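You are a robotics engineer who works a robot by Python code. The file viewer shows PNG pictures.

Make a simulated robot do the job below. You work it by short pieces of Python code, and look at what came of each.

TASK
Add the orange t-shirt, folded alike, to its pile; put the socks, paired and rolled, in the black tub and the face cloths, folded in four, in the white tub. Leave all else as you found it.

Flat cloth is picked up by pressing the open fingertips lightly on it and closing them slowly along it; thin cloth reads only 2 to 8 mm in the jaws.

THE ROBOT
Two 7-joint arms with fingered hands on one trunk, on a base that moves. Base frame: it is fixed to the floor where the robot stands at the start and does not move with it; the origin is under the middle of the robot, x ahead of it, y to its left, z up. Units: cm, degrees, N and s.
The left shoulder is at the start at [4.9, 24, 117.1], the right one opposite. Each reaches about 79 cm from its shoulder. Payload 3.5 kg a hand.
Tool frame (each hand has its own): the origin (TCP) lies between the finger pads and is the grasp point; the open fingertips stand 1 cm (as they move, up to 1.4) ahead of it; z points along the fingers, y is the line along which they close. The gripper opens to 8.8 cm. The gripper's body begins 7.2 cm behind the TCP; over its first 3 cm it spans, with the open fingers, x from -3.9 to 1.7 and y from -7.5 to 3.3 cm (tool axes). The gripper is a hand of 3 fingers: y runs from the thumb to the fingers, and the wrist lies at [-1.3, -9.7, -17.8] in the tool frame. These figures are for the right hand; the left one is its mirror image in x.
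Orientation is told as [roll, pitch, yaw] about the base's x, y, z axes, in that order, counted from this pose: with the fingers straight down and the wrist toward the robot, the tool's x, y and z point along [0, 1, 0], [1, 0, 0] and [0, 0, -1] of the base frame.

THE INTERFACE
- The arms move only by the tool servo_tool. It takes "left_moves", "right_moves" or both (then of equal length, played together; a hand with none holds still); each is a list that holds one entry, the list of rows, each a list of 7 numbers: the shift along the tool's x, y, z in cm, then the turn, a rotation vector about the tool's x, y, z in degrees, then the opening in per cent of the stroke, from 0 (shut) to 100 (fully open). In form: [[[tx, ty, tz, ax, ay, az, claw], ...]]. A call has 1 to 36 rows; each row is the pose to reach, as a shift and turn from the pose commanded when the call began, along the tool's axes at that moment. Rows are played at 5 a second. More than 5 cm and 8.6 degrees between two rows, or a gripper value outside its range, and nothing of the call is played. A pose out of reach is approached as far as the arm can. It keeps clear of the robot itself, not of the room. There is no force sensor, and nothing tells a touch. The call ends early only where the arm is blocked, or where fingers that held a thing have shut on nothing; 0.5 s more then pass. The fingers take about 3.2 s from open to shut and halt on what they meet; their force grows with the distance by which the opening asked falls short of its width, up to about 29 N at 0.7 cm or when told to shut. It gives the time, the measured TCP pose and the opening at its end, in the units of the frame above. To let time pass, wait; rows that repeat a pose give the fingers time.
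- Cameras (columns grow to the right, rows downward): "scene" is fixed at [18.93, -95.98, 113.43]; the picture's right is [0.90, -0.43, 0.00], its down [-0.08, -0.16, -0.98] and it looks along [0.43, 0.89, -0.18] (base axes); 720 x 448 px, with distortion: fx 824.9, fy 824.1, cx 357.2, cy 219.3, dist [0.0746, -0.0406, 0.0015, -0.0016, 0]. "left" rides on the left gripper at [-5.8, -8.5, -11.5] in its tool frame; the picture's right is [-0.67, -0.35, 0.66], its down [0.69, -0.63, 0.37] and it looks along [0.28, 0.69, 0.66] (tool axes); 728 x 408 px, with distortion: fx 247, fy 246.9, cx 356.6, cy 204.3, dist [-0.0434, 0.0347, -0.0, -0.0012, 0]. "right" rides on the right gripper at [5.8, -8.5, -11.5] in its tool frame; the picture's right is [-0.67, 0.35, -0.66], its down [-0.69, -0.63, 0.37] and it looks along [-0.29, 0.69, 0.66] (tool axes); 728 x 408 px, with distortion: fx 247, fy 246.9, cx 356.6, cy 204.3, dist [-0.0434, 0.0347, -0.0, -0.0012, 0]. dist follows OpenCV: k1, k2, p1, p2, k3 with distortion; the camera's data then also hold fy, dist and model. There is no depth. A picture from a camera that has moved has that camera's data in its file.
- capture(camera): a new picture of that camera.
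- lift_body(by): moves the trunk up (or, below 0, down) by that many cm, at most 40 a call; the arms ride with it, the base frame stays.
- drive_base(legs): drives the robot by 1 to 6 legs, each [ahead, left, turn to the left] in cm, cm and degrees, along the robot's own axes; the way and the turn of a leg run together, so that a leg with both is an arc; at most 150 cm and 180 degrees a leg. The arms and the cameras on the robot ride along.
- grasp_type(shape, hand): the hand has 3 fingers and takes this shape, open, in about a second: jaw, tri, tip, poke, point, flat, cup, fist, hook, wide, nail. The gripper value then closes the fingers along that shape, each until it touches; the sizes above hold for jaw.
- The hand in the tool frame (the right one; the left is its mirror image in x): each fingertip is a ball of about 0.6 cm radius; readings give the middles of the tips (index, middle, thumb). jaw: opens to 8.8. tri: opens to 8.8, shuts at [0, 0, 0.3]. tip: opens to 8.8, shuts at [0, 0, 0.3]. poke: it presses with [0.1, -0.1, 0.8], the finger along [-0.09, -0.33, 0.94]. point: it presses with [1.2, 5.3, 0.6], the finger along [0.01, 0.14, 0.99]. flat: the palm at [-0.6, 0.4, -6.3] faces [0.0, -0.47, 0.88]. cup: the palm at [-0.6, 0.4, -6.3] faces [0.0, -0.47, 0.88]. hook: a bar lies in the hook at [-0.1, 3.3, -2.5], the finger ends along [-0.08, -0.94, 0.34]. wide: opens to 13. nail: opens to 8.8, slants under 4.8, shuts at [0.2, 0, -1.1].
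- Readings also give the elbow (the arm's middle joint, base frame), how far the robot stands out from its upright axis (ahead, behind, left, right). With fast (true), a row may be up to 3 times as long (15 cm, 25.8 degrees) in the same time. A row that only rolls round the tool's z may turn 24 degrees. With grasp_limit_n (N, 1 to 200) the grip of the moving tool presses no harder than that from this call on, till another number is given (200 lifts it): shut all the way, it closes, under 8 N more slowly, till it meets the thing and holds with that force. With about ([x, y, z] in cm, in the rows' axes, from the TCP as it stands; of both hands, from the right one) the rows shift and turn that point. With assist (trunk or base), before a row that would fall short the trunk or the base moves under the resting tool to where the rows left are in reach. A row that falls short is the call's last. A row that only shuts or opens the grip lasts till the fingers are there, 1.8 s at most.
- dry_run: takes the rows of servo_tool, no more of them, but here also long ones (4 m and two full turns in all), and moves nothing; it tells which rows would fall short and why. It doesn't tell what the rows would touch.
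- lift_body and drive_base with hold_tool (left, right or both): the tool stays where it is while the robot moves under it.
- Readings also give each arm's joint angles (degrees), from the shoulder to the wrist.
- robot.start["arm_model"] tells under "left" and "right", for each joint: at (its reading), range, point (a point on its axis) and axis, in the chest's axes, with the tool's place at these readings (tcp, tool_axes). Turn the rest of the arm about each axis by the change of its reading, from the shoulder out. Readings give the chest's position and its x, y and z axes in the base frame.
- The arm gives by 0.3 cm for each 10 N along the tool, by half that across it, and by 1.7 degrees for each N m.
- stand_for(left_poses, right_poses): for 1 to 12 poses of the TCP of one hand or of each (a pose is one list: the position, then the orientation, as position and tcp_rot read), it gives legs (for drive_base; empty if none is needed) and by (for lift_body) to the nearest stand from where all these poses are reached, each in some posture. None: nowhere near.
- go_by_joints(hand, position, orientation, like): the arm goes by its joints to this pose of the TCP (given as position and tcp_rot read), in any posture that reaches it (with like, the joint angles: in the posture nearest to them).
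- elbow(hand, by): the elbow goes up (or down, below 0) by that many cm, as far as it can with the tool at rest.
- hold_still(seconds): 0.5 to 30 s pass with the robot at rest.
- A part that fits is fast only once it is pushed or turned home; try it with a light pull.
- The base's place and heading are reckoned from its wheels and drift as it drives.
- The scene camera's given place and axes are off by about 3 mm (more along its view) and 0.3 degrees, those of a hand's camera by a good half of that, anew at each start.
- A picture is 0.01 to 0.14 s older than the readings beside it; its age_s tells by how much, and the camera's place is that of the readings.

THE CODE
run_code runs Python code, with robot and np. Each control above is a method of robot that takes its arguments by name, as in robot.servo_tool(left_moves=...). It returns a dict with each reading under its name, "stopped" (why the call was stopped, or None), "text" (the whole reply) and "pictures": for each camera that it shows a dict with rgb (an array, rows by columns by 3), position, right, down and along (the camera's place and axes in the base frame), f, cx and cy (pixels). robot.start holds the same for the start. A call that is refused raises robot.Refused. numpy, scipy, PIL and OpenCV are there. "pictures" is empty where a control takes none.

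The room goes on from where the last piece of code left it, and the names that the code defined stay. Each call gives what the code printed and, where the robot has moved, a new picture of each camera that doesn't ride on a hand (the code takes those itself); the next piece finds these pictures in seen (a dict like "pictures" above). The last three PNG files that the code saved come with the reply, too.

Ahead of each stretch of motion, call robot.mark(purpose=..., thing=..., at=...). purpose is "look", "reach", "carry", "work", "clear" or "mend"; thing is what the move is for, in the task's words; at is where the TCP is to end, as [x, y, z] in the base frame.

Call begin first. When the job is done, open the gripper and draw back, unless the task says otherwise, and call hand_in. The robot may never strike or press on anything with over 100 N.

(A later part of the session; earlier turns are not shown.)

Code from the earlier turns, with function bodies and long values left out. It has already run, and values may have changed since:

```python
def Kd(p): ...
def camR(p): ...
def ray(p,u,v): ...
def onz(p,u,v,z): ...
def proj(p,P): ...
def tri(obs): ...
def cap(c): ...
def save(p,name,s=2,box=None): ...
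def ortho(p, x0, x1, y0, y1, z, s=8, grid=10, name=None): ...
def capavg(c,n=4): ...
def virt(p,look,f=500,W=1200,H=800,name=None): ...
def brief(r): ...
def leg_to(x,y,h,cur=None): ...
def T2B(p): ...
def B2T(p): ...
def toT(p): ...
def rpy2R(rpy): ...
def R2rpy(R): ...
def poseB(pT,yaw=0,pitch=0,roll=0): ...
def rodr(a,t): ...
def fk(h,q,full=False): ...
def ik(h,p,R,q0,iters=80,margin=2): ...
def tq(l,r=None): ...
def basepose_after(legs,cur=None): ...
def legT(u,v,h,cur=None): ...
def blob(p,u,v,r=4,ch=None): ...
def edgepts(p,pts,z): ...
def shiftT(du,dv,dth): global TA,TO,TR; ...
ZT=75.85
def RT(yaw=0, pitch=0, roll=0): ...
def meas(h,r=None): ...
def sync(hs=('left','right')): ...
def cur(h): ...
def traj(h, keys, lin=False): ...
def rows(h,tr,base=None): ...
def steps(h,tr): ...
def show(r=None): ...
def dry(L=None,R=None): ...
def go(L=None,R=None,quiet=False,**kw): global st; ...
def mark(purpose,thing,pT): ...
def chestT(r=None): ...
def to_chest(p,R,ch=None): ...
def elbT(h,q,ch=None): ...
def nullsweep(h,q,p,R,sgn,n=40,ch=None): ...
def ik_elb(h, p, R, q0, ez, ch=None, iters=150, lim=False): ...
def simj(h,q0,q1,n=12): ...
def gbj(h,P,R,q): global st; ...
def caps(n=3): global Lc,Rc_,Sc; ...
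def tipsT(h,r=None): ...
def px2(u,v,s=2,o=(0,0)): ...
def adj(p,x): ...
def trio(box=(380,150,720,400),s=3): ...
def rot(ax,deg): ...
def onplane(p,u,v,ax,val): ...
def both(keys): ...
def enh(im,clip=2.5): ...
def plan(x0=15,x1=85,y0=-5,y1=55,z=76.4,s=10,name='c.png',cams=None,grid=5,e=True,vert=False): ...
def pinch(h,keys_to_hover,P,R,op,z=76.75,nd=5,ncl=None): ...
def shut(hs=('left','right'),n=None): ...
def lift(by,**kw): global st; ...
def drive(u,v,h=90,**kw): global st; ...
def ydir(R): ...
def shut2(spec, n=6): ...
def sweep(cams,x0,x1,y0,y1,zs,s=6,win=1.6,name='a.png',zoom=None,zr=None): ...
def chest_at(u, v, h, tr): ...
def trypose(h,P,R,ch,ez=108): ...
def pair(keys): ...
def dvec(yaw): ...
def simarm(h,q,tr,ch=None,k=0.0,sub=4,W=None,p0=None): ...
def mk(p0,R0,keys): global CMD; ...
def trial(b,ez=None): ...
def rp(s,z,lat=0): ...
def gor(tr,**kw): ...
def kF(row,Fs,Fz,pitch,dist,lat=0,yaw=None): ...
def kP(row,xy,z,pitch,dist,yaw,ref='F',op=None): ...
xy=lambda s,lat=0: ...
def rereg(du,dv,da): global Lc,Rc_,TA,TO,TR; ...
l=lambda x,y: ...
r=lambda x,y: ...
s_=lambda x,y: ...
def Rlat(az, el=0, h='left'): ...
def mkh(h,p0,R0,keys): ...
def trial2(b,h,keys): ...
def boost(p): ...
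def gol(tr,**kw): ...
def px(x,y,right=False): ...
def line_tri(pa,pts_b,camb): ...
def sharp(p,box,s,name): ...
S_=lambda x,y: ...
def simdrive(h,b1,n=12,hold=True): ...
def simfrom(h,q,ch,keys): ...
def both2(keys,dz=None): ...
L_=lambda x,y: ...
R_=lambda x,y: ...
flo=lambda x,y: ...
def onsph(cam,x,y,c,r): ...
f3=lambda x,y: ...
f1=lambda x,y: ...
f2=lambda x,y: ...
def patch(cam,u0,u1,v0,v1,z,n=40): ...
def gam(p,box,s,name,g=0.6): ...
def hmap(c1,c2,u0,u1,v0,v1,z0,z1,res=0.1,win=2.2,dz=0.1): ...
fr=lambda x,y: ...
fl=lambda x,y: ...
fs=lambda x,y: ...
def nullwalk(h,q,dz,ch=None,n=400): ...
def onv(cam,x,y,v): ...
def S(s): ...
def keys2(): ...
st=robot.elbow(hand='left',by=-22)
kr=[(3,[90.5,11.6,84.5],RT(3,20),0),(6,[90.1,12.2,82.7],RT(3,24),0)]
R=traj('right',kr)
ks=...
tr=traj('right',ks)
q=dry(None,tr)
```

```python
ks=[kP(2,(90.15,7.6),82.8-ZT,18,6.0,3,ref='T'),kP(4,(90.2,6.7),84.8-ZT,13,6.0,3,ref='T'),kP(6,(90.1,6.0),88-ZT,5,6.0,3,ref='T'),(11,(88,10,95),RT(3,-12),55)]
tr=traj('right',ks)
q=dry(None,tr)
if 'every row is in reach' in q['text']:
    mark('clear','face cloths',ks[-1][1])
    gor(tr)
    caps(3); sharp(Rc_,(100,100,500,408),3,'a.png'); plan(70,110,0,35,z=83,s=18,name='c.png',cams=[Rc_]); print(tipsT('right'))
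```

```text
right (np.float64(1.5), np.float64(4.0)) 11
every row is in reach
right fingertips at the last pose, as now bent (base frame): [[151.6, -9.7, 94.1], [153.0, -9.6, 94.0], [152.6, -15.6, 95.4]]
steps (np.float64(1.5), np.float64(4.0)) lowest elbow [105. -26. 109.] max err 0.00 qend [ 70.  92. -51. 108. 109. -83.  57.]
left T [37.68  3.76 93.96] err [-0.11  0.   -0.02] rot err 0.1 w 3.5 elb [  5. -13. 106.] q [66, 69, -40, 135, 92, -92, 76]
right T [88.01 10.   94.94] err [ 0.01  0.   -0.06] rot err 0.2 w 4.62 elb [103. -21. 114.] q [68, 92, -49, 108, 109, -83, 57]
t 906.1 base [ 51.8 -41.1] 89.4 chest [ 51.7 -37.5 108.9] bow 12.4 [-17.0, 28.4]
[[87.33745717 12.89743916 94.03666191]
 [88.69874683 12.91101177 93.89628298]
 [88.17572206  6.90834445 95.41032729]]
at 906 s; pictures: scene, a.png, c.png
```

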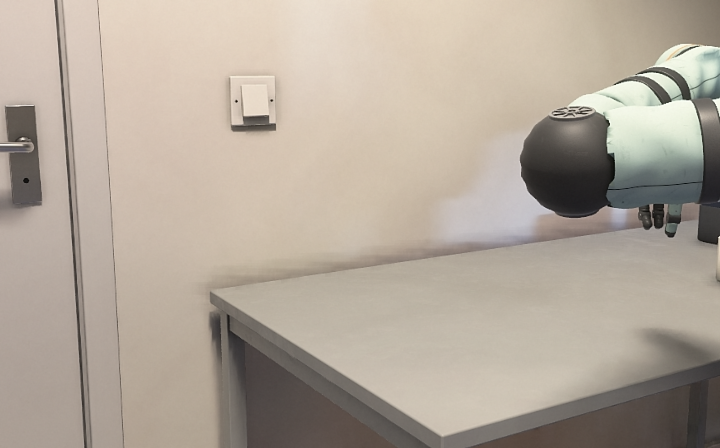

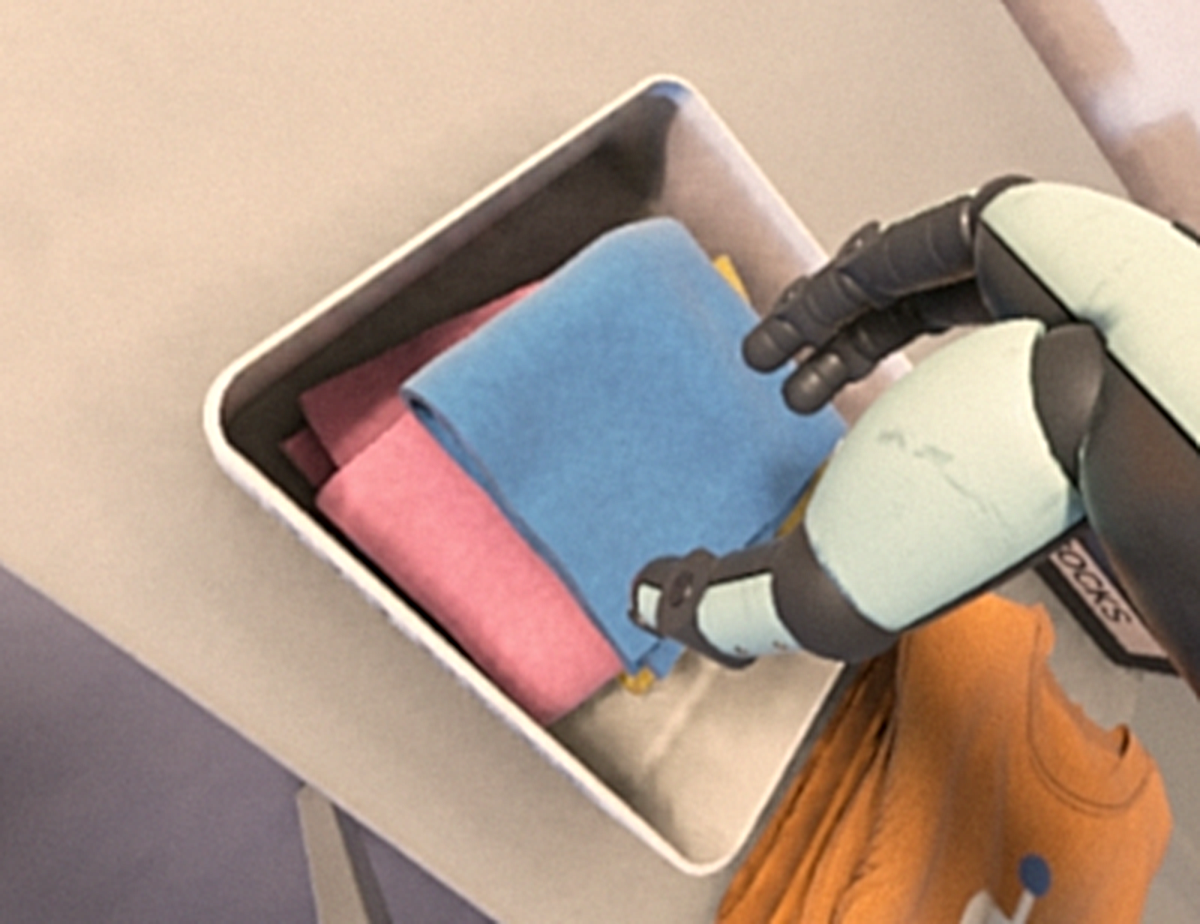

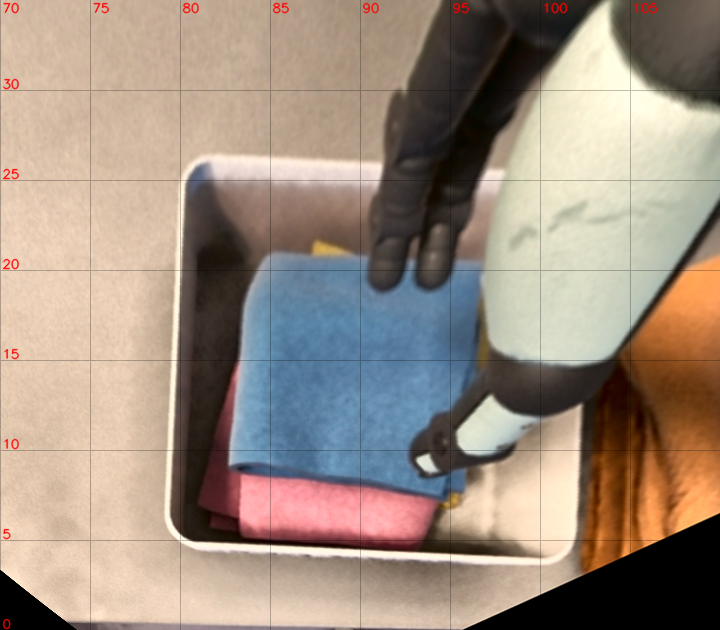

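```python
caps(4); Bl1=Rc_
sharp(Rc_,(0,0,728,408),2,'a.png')
sharp(Rc_,(180,140,400,360),5,'b.png')
trR=traj('right',[(10,(86,-2,104),RT(-5,-8),100)])
q=dry(None,trR)
o=simarm('right',st['right_joint angles'],trR); print(o[-1][0].round(0),o[-1][1].round(0),max(x[2] for x in o))
```

```text
right (np.float64(1.5), np.float64(0.9)) 10
every row is in reach
right fingertips at the last pose, as now bent (base frame): [[150.4, -21.6, 103.3], [151.8, -21.7, 103.2], [150.6, -27.7, 104.2]]
[ 74. 119. -42. 133. 123. -83.  73.] [103. -33. 121.] 2.419521721900622e-09
at 906 s; pictures: scene, a.png, b.png
```

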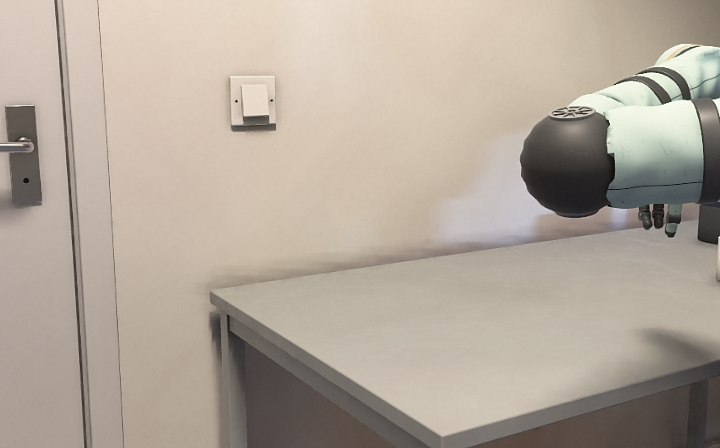

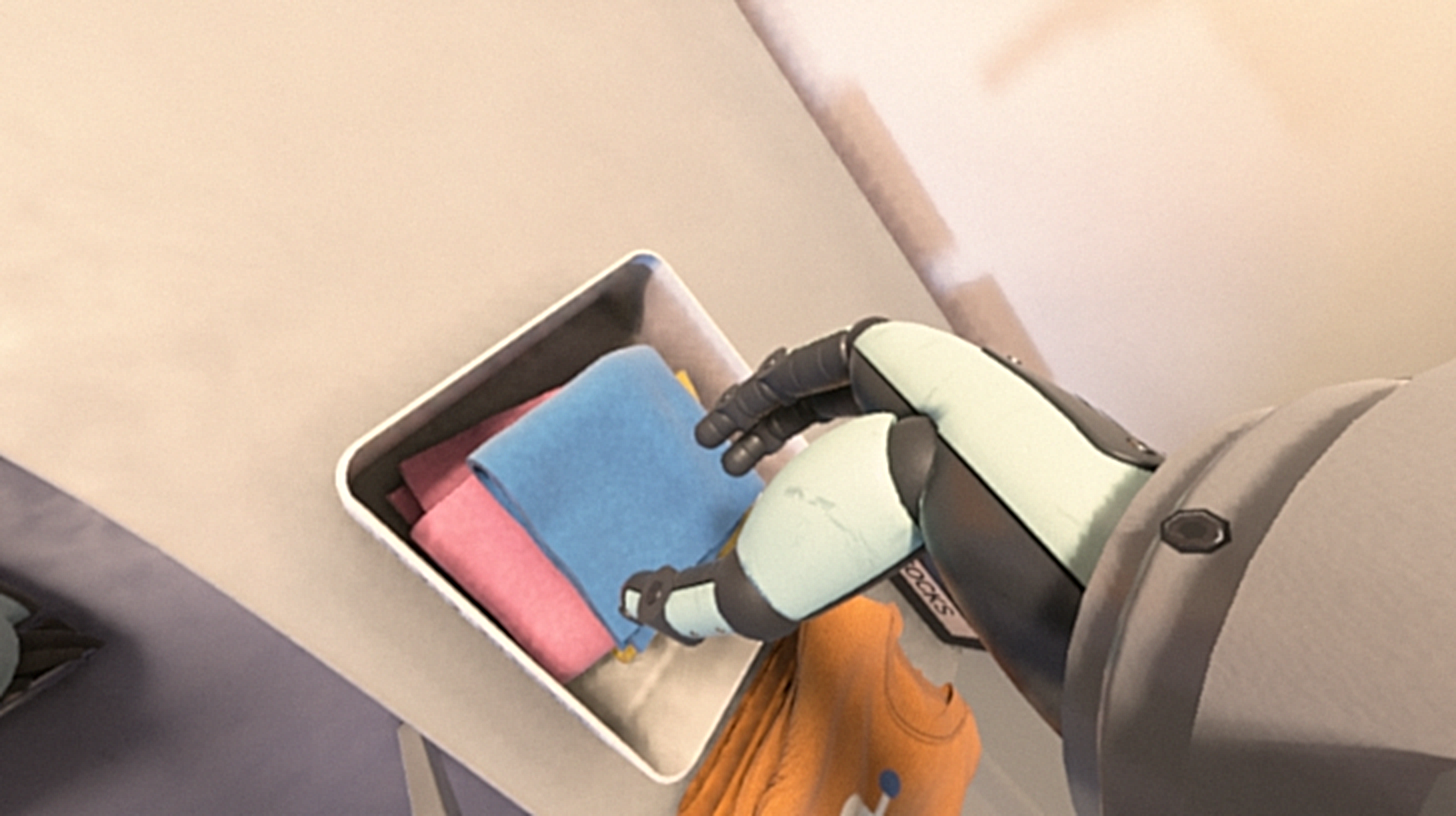

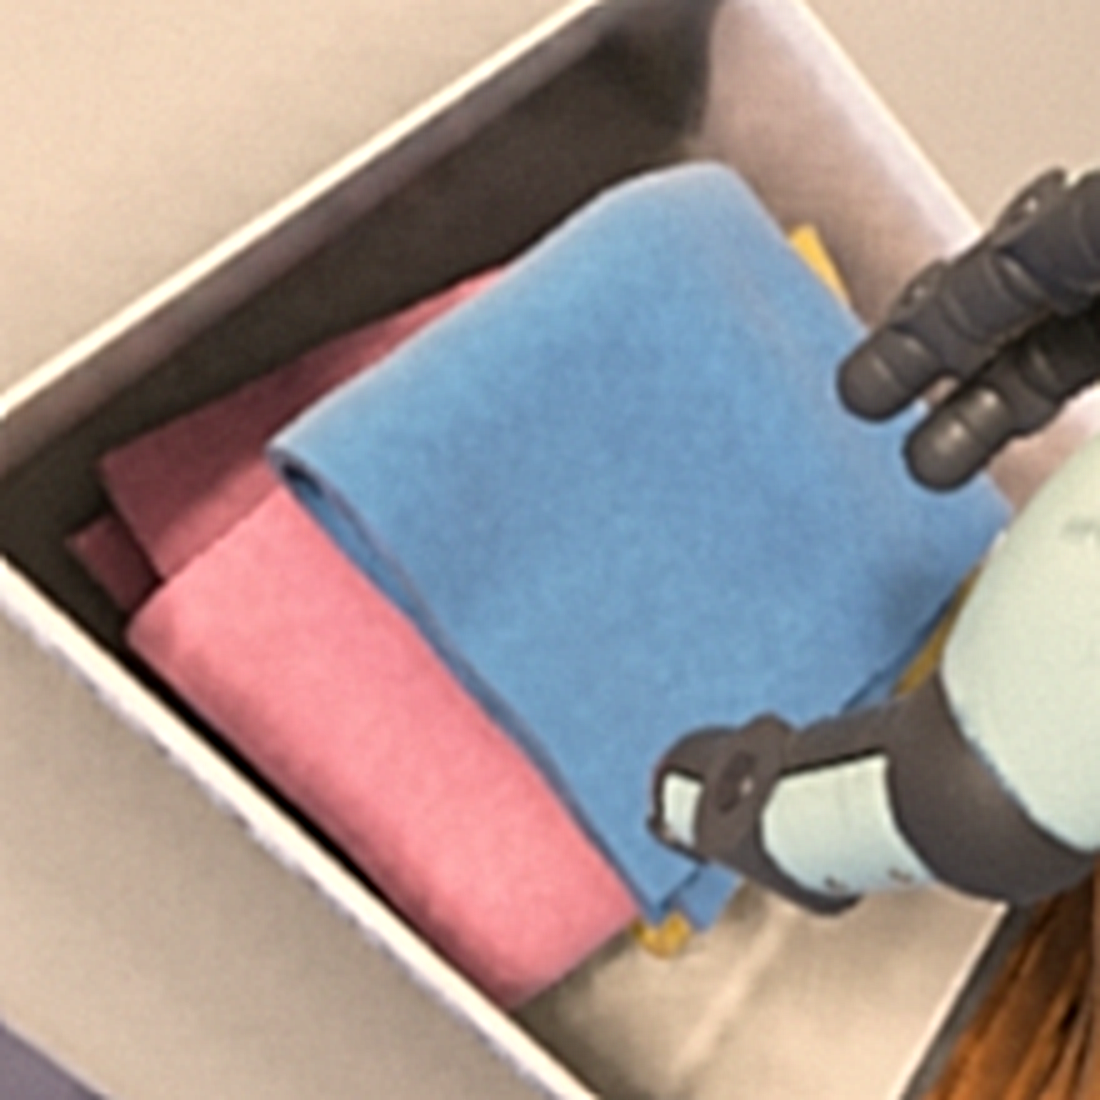

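```python
trR=traj('right',[(11,(88,0,106),RT(-38,-6),100)])
pL,RL=cur('left')
trL=traj('left',[(11,(36,-2,100),RL,100)])
q=dry(trL,trR)
o=simarm('right',st['right_joint angles'],trR); print(o[-1][0].round(0),o[-1][1].round(0),max(x[2] for x in o))
o=simarm('left',st['left_joint angles'],trL); print(o[-1][0].round(0),o[-1][1].round(0),max(x[2] for x in o))
```

```text
left (np.float64(0.8), np.float64(0.0)) 11
right (np.float64(1.4), np.float64(3.8)) 11
every row is in reach
left fingertips at the last pose, as now bent (base frame): [[102.3, -24.5, 99.6], [101.1, -23.8, 99.6], [99.5, -28.6, 99.7]]
right fingertips at the last pose, as now bent (base frame): [[154.0, -19.9, 105.4], [155.1, -20.7, 105.3], [150.8, -25.1, 106.1]]
[  84.  107.  -46.  129.  127. -117.  122.] [104. -27. 119.] 3.662762624826052e-08
[ 72.  81. -33. 144. 108. -93.  81.] [  3. -16. 111.] 0.029656216706839218
at 906 s; pictures: scene
```

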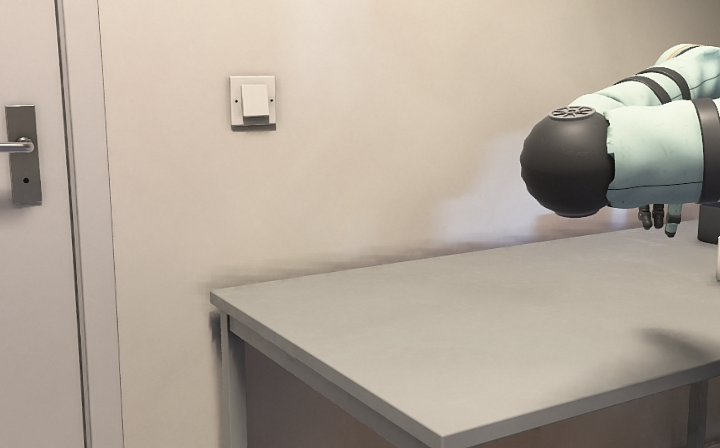

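```python
mark('clear','face cloths',(88,0,106))
go(trL,trR)
caps(4)
sharp(Rc_,(0,0,728,408),2,'a.png')
sharp(Lc,(0,0,728,408),2,'b.png')
plan(70,135,-2,55,z=82,s=14,name='c.png',cams=[Rc_])
```

```text
left T [35.81 -2.02 99.95] err [-0.19 -0.02 -0.05] rot err 0.1 w 8.71 elb [  3. -15. 110.] q [68, 78, -28, 144, 110, -98, 82]
right T [8.7920e+01 2.0000e-02 1.0598e+02] err [-0.08  0.02 -0.02] rot err 0.3 w 8.46 elb [104. -28. 120.] q [84, 108, -45, 130, 127, -116, 122]
t 908.8 base [ 51.8 -41.1] 89.4 chest [ 51.7 -37.6 109. ] bow 12.3 [-17.0, 28.4]
at 909 s; pictures: scene, a.png, b.png, c.png
```

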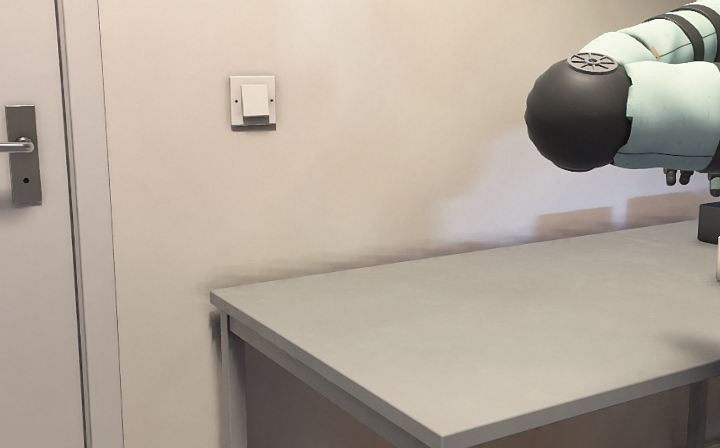

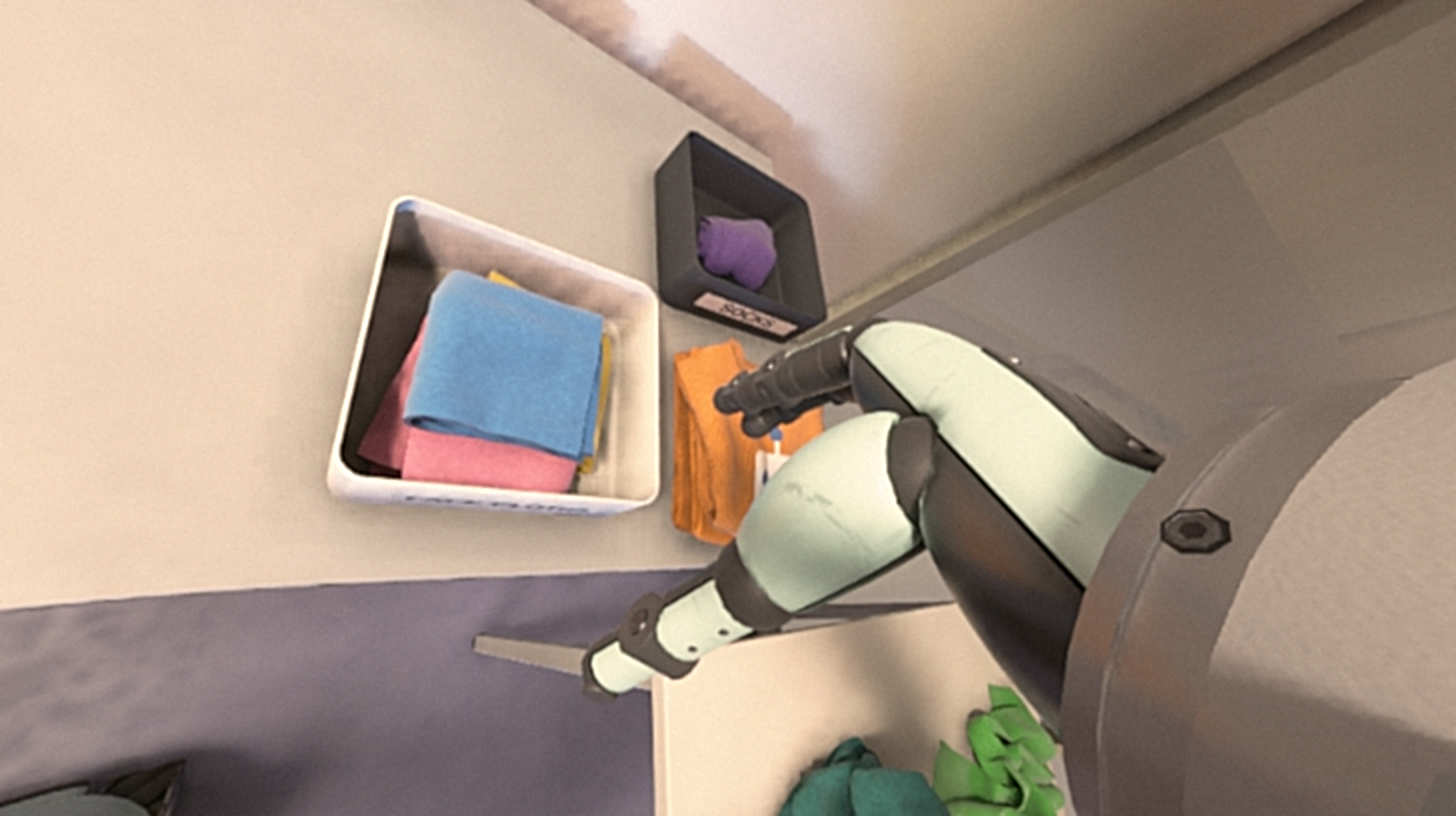

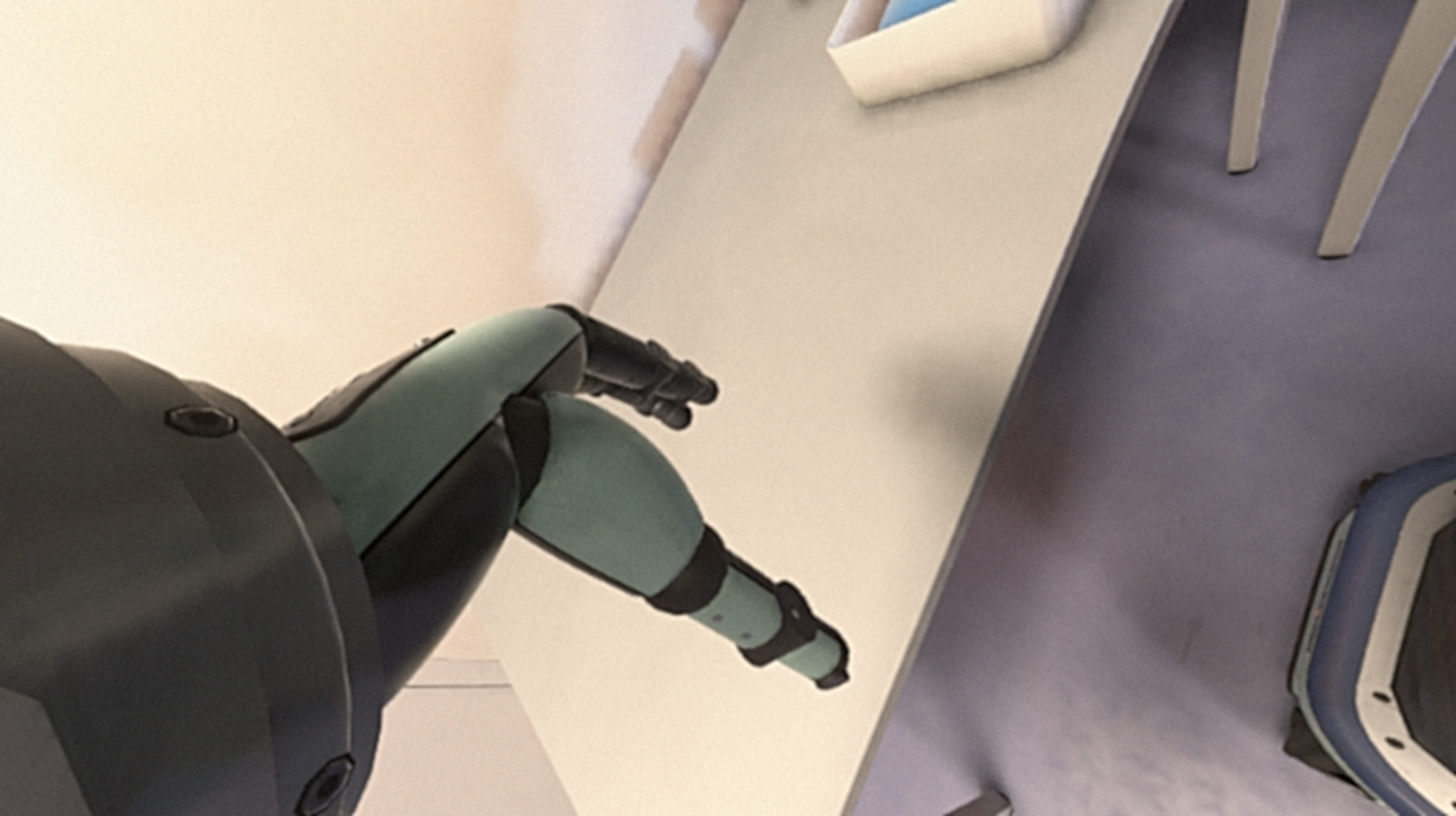

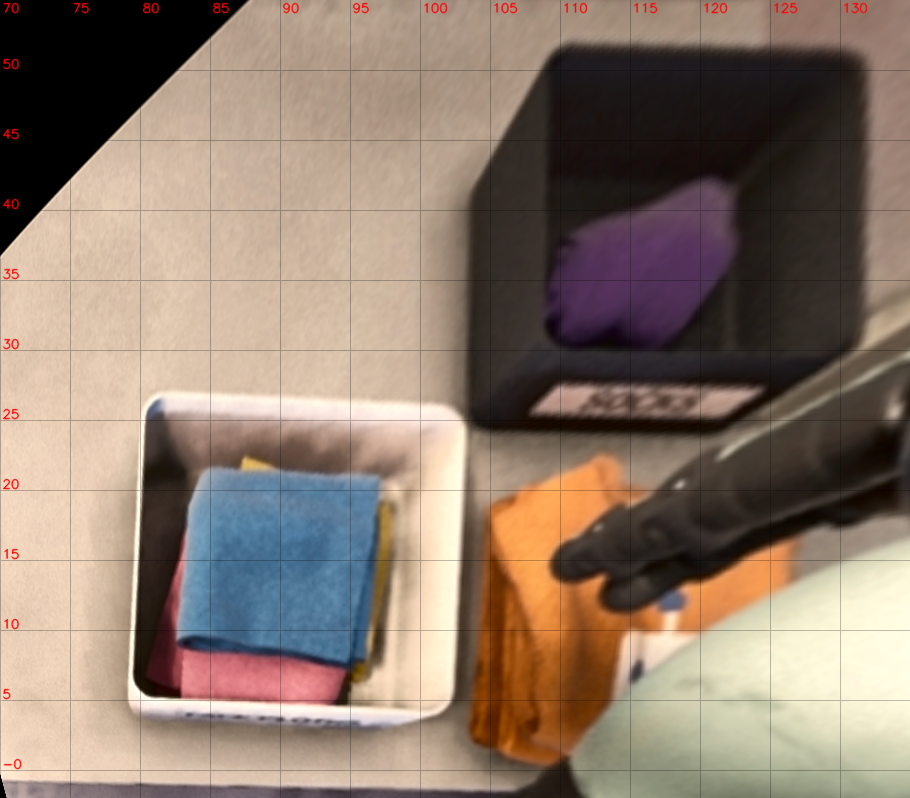

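```python
caps(6)
sharp(Rc_,(310,50,440,290),5,'a.png')
sharp(Rc_,(150,85,350,270),5,'b.png')
sharp(Rc_,(320,290,560,408),5,'c.png')
```

```text
at 909 s; pictures: a.png, b.png, c.png
```

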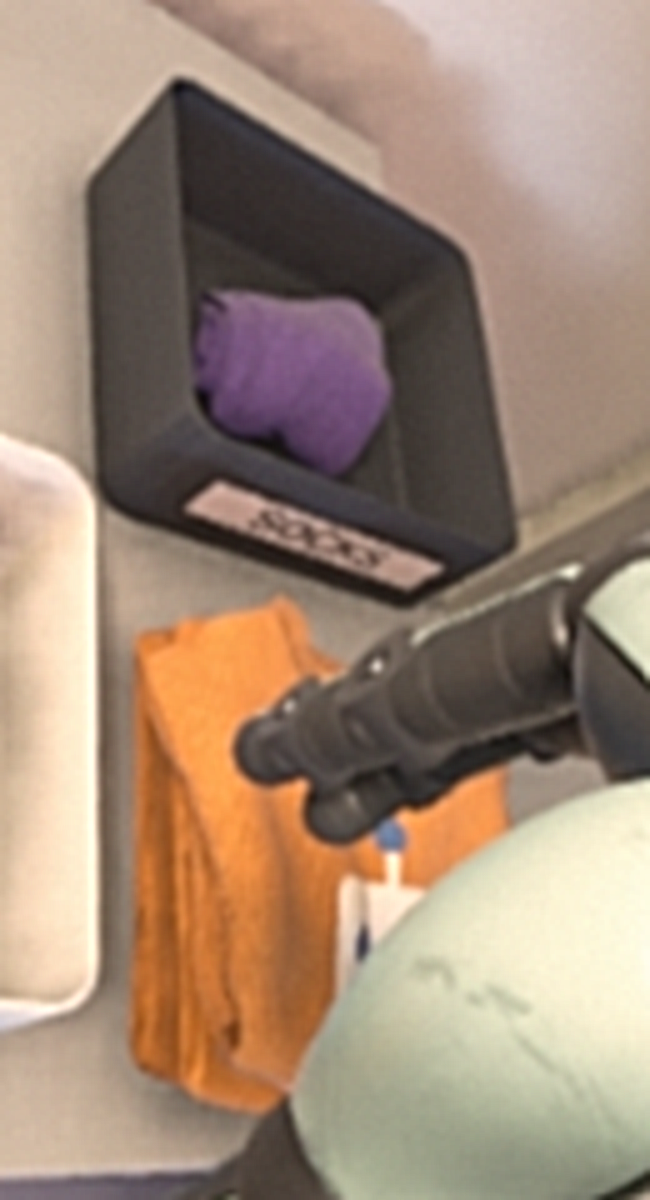

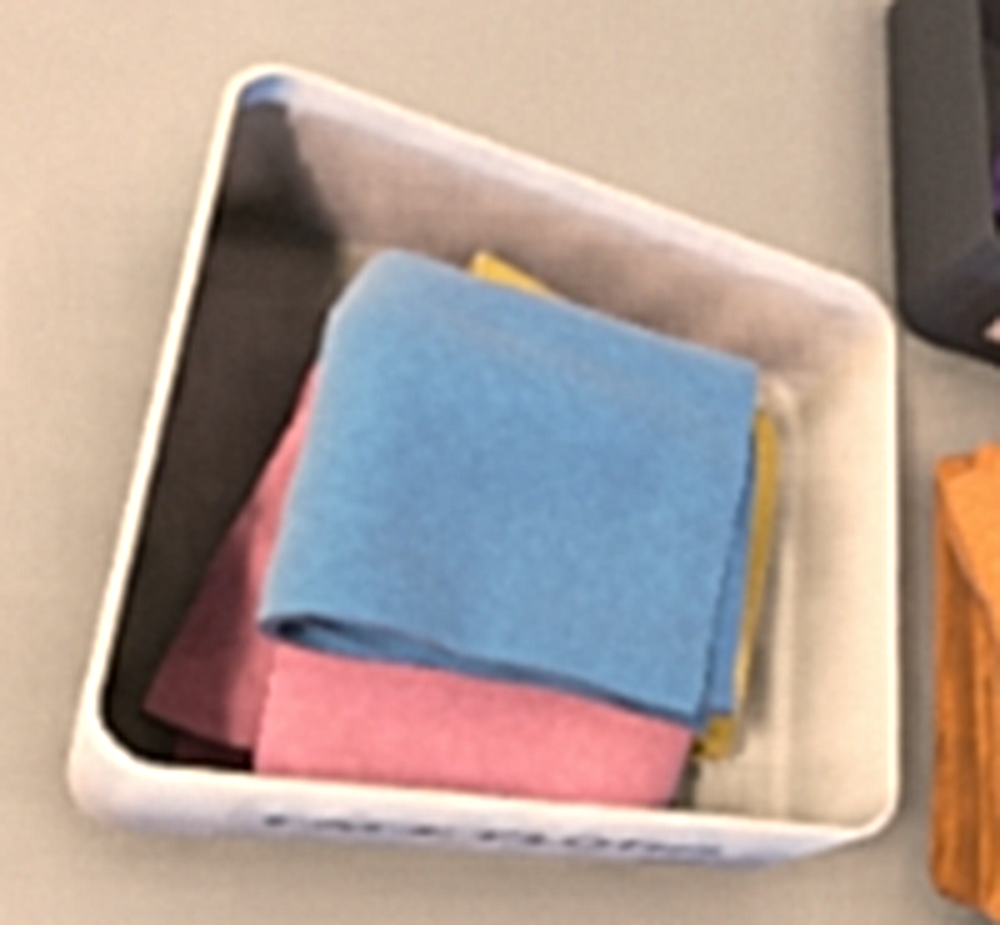

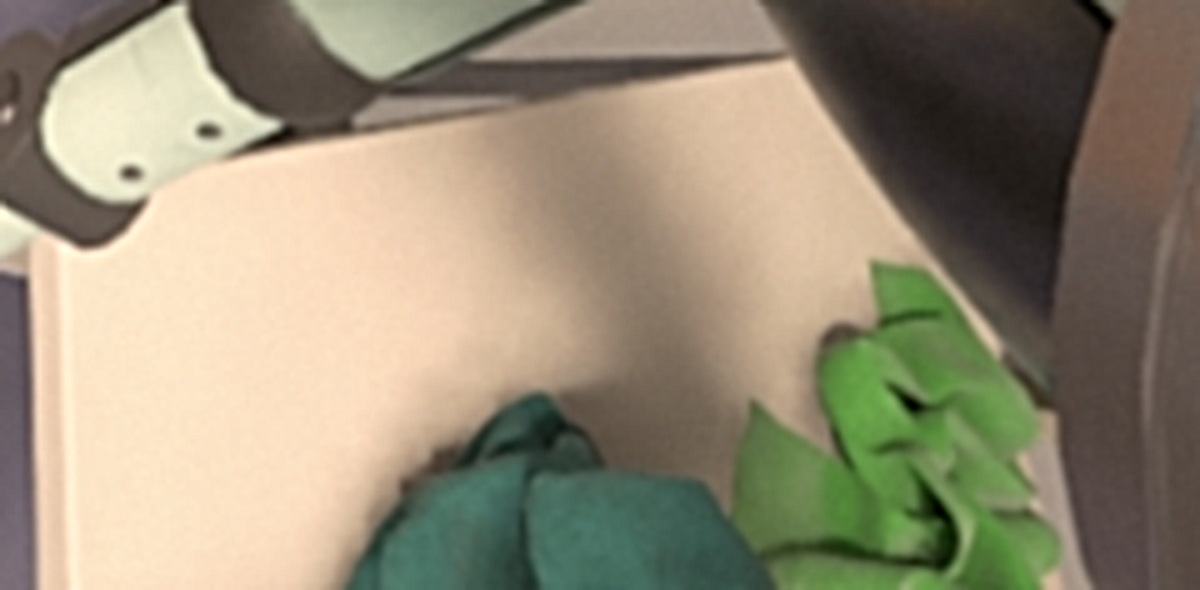

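Request:
hand_in()

```text
Handed in.
```

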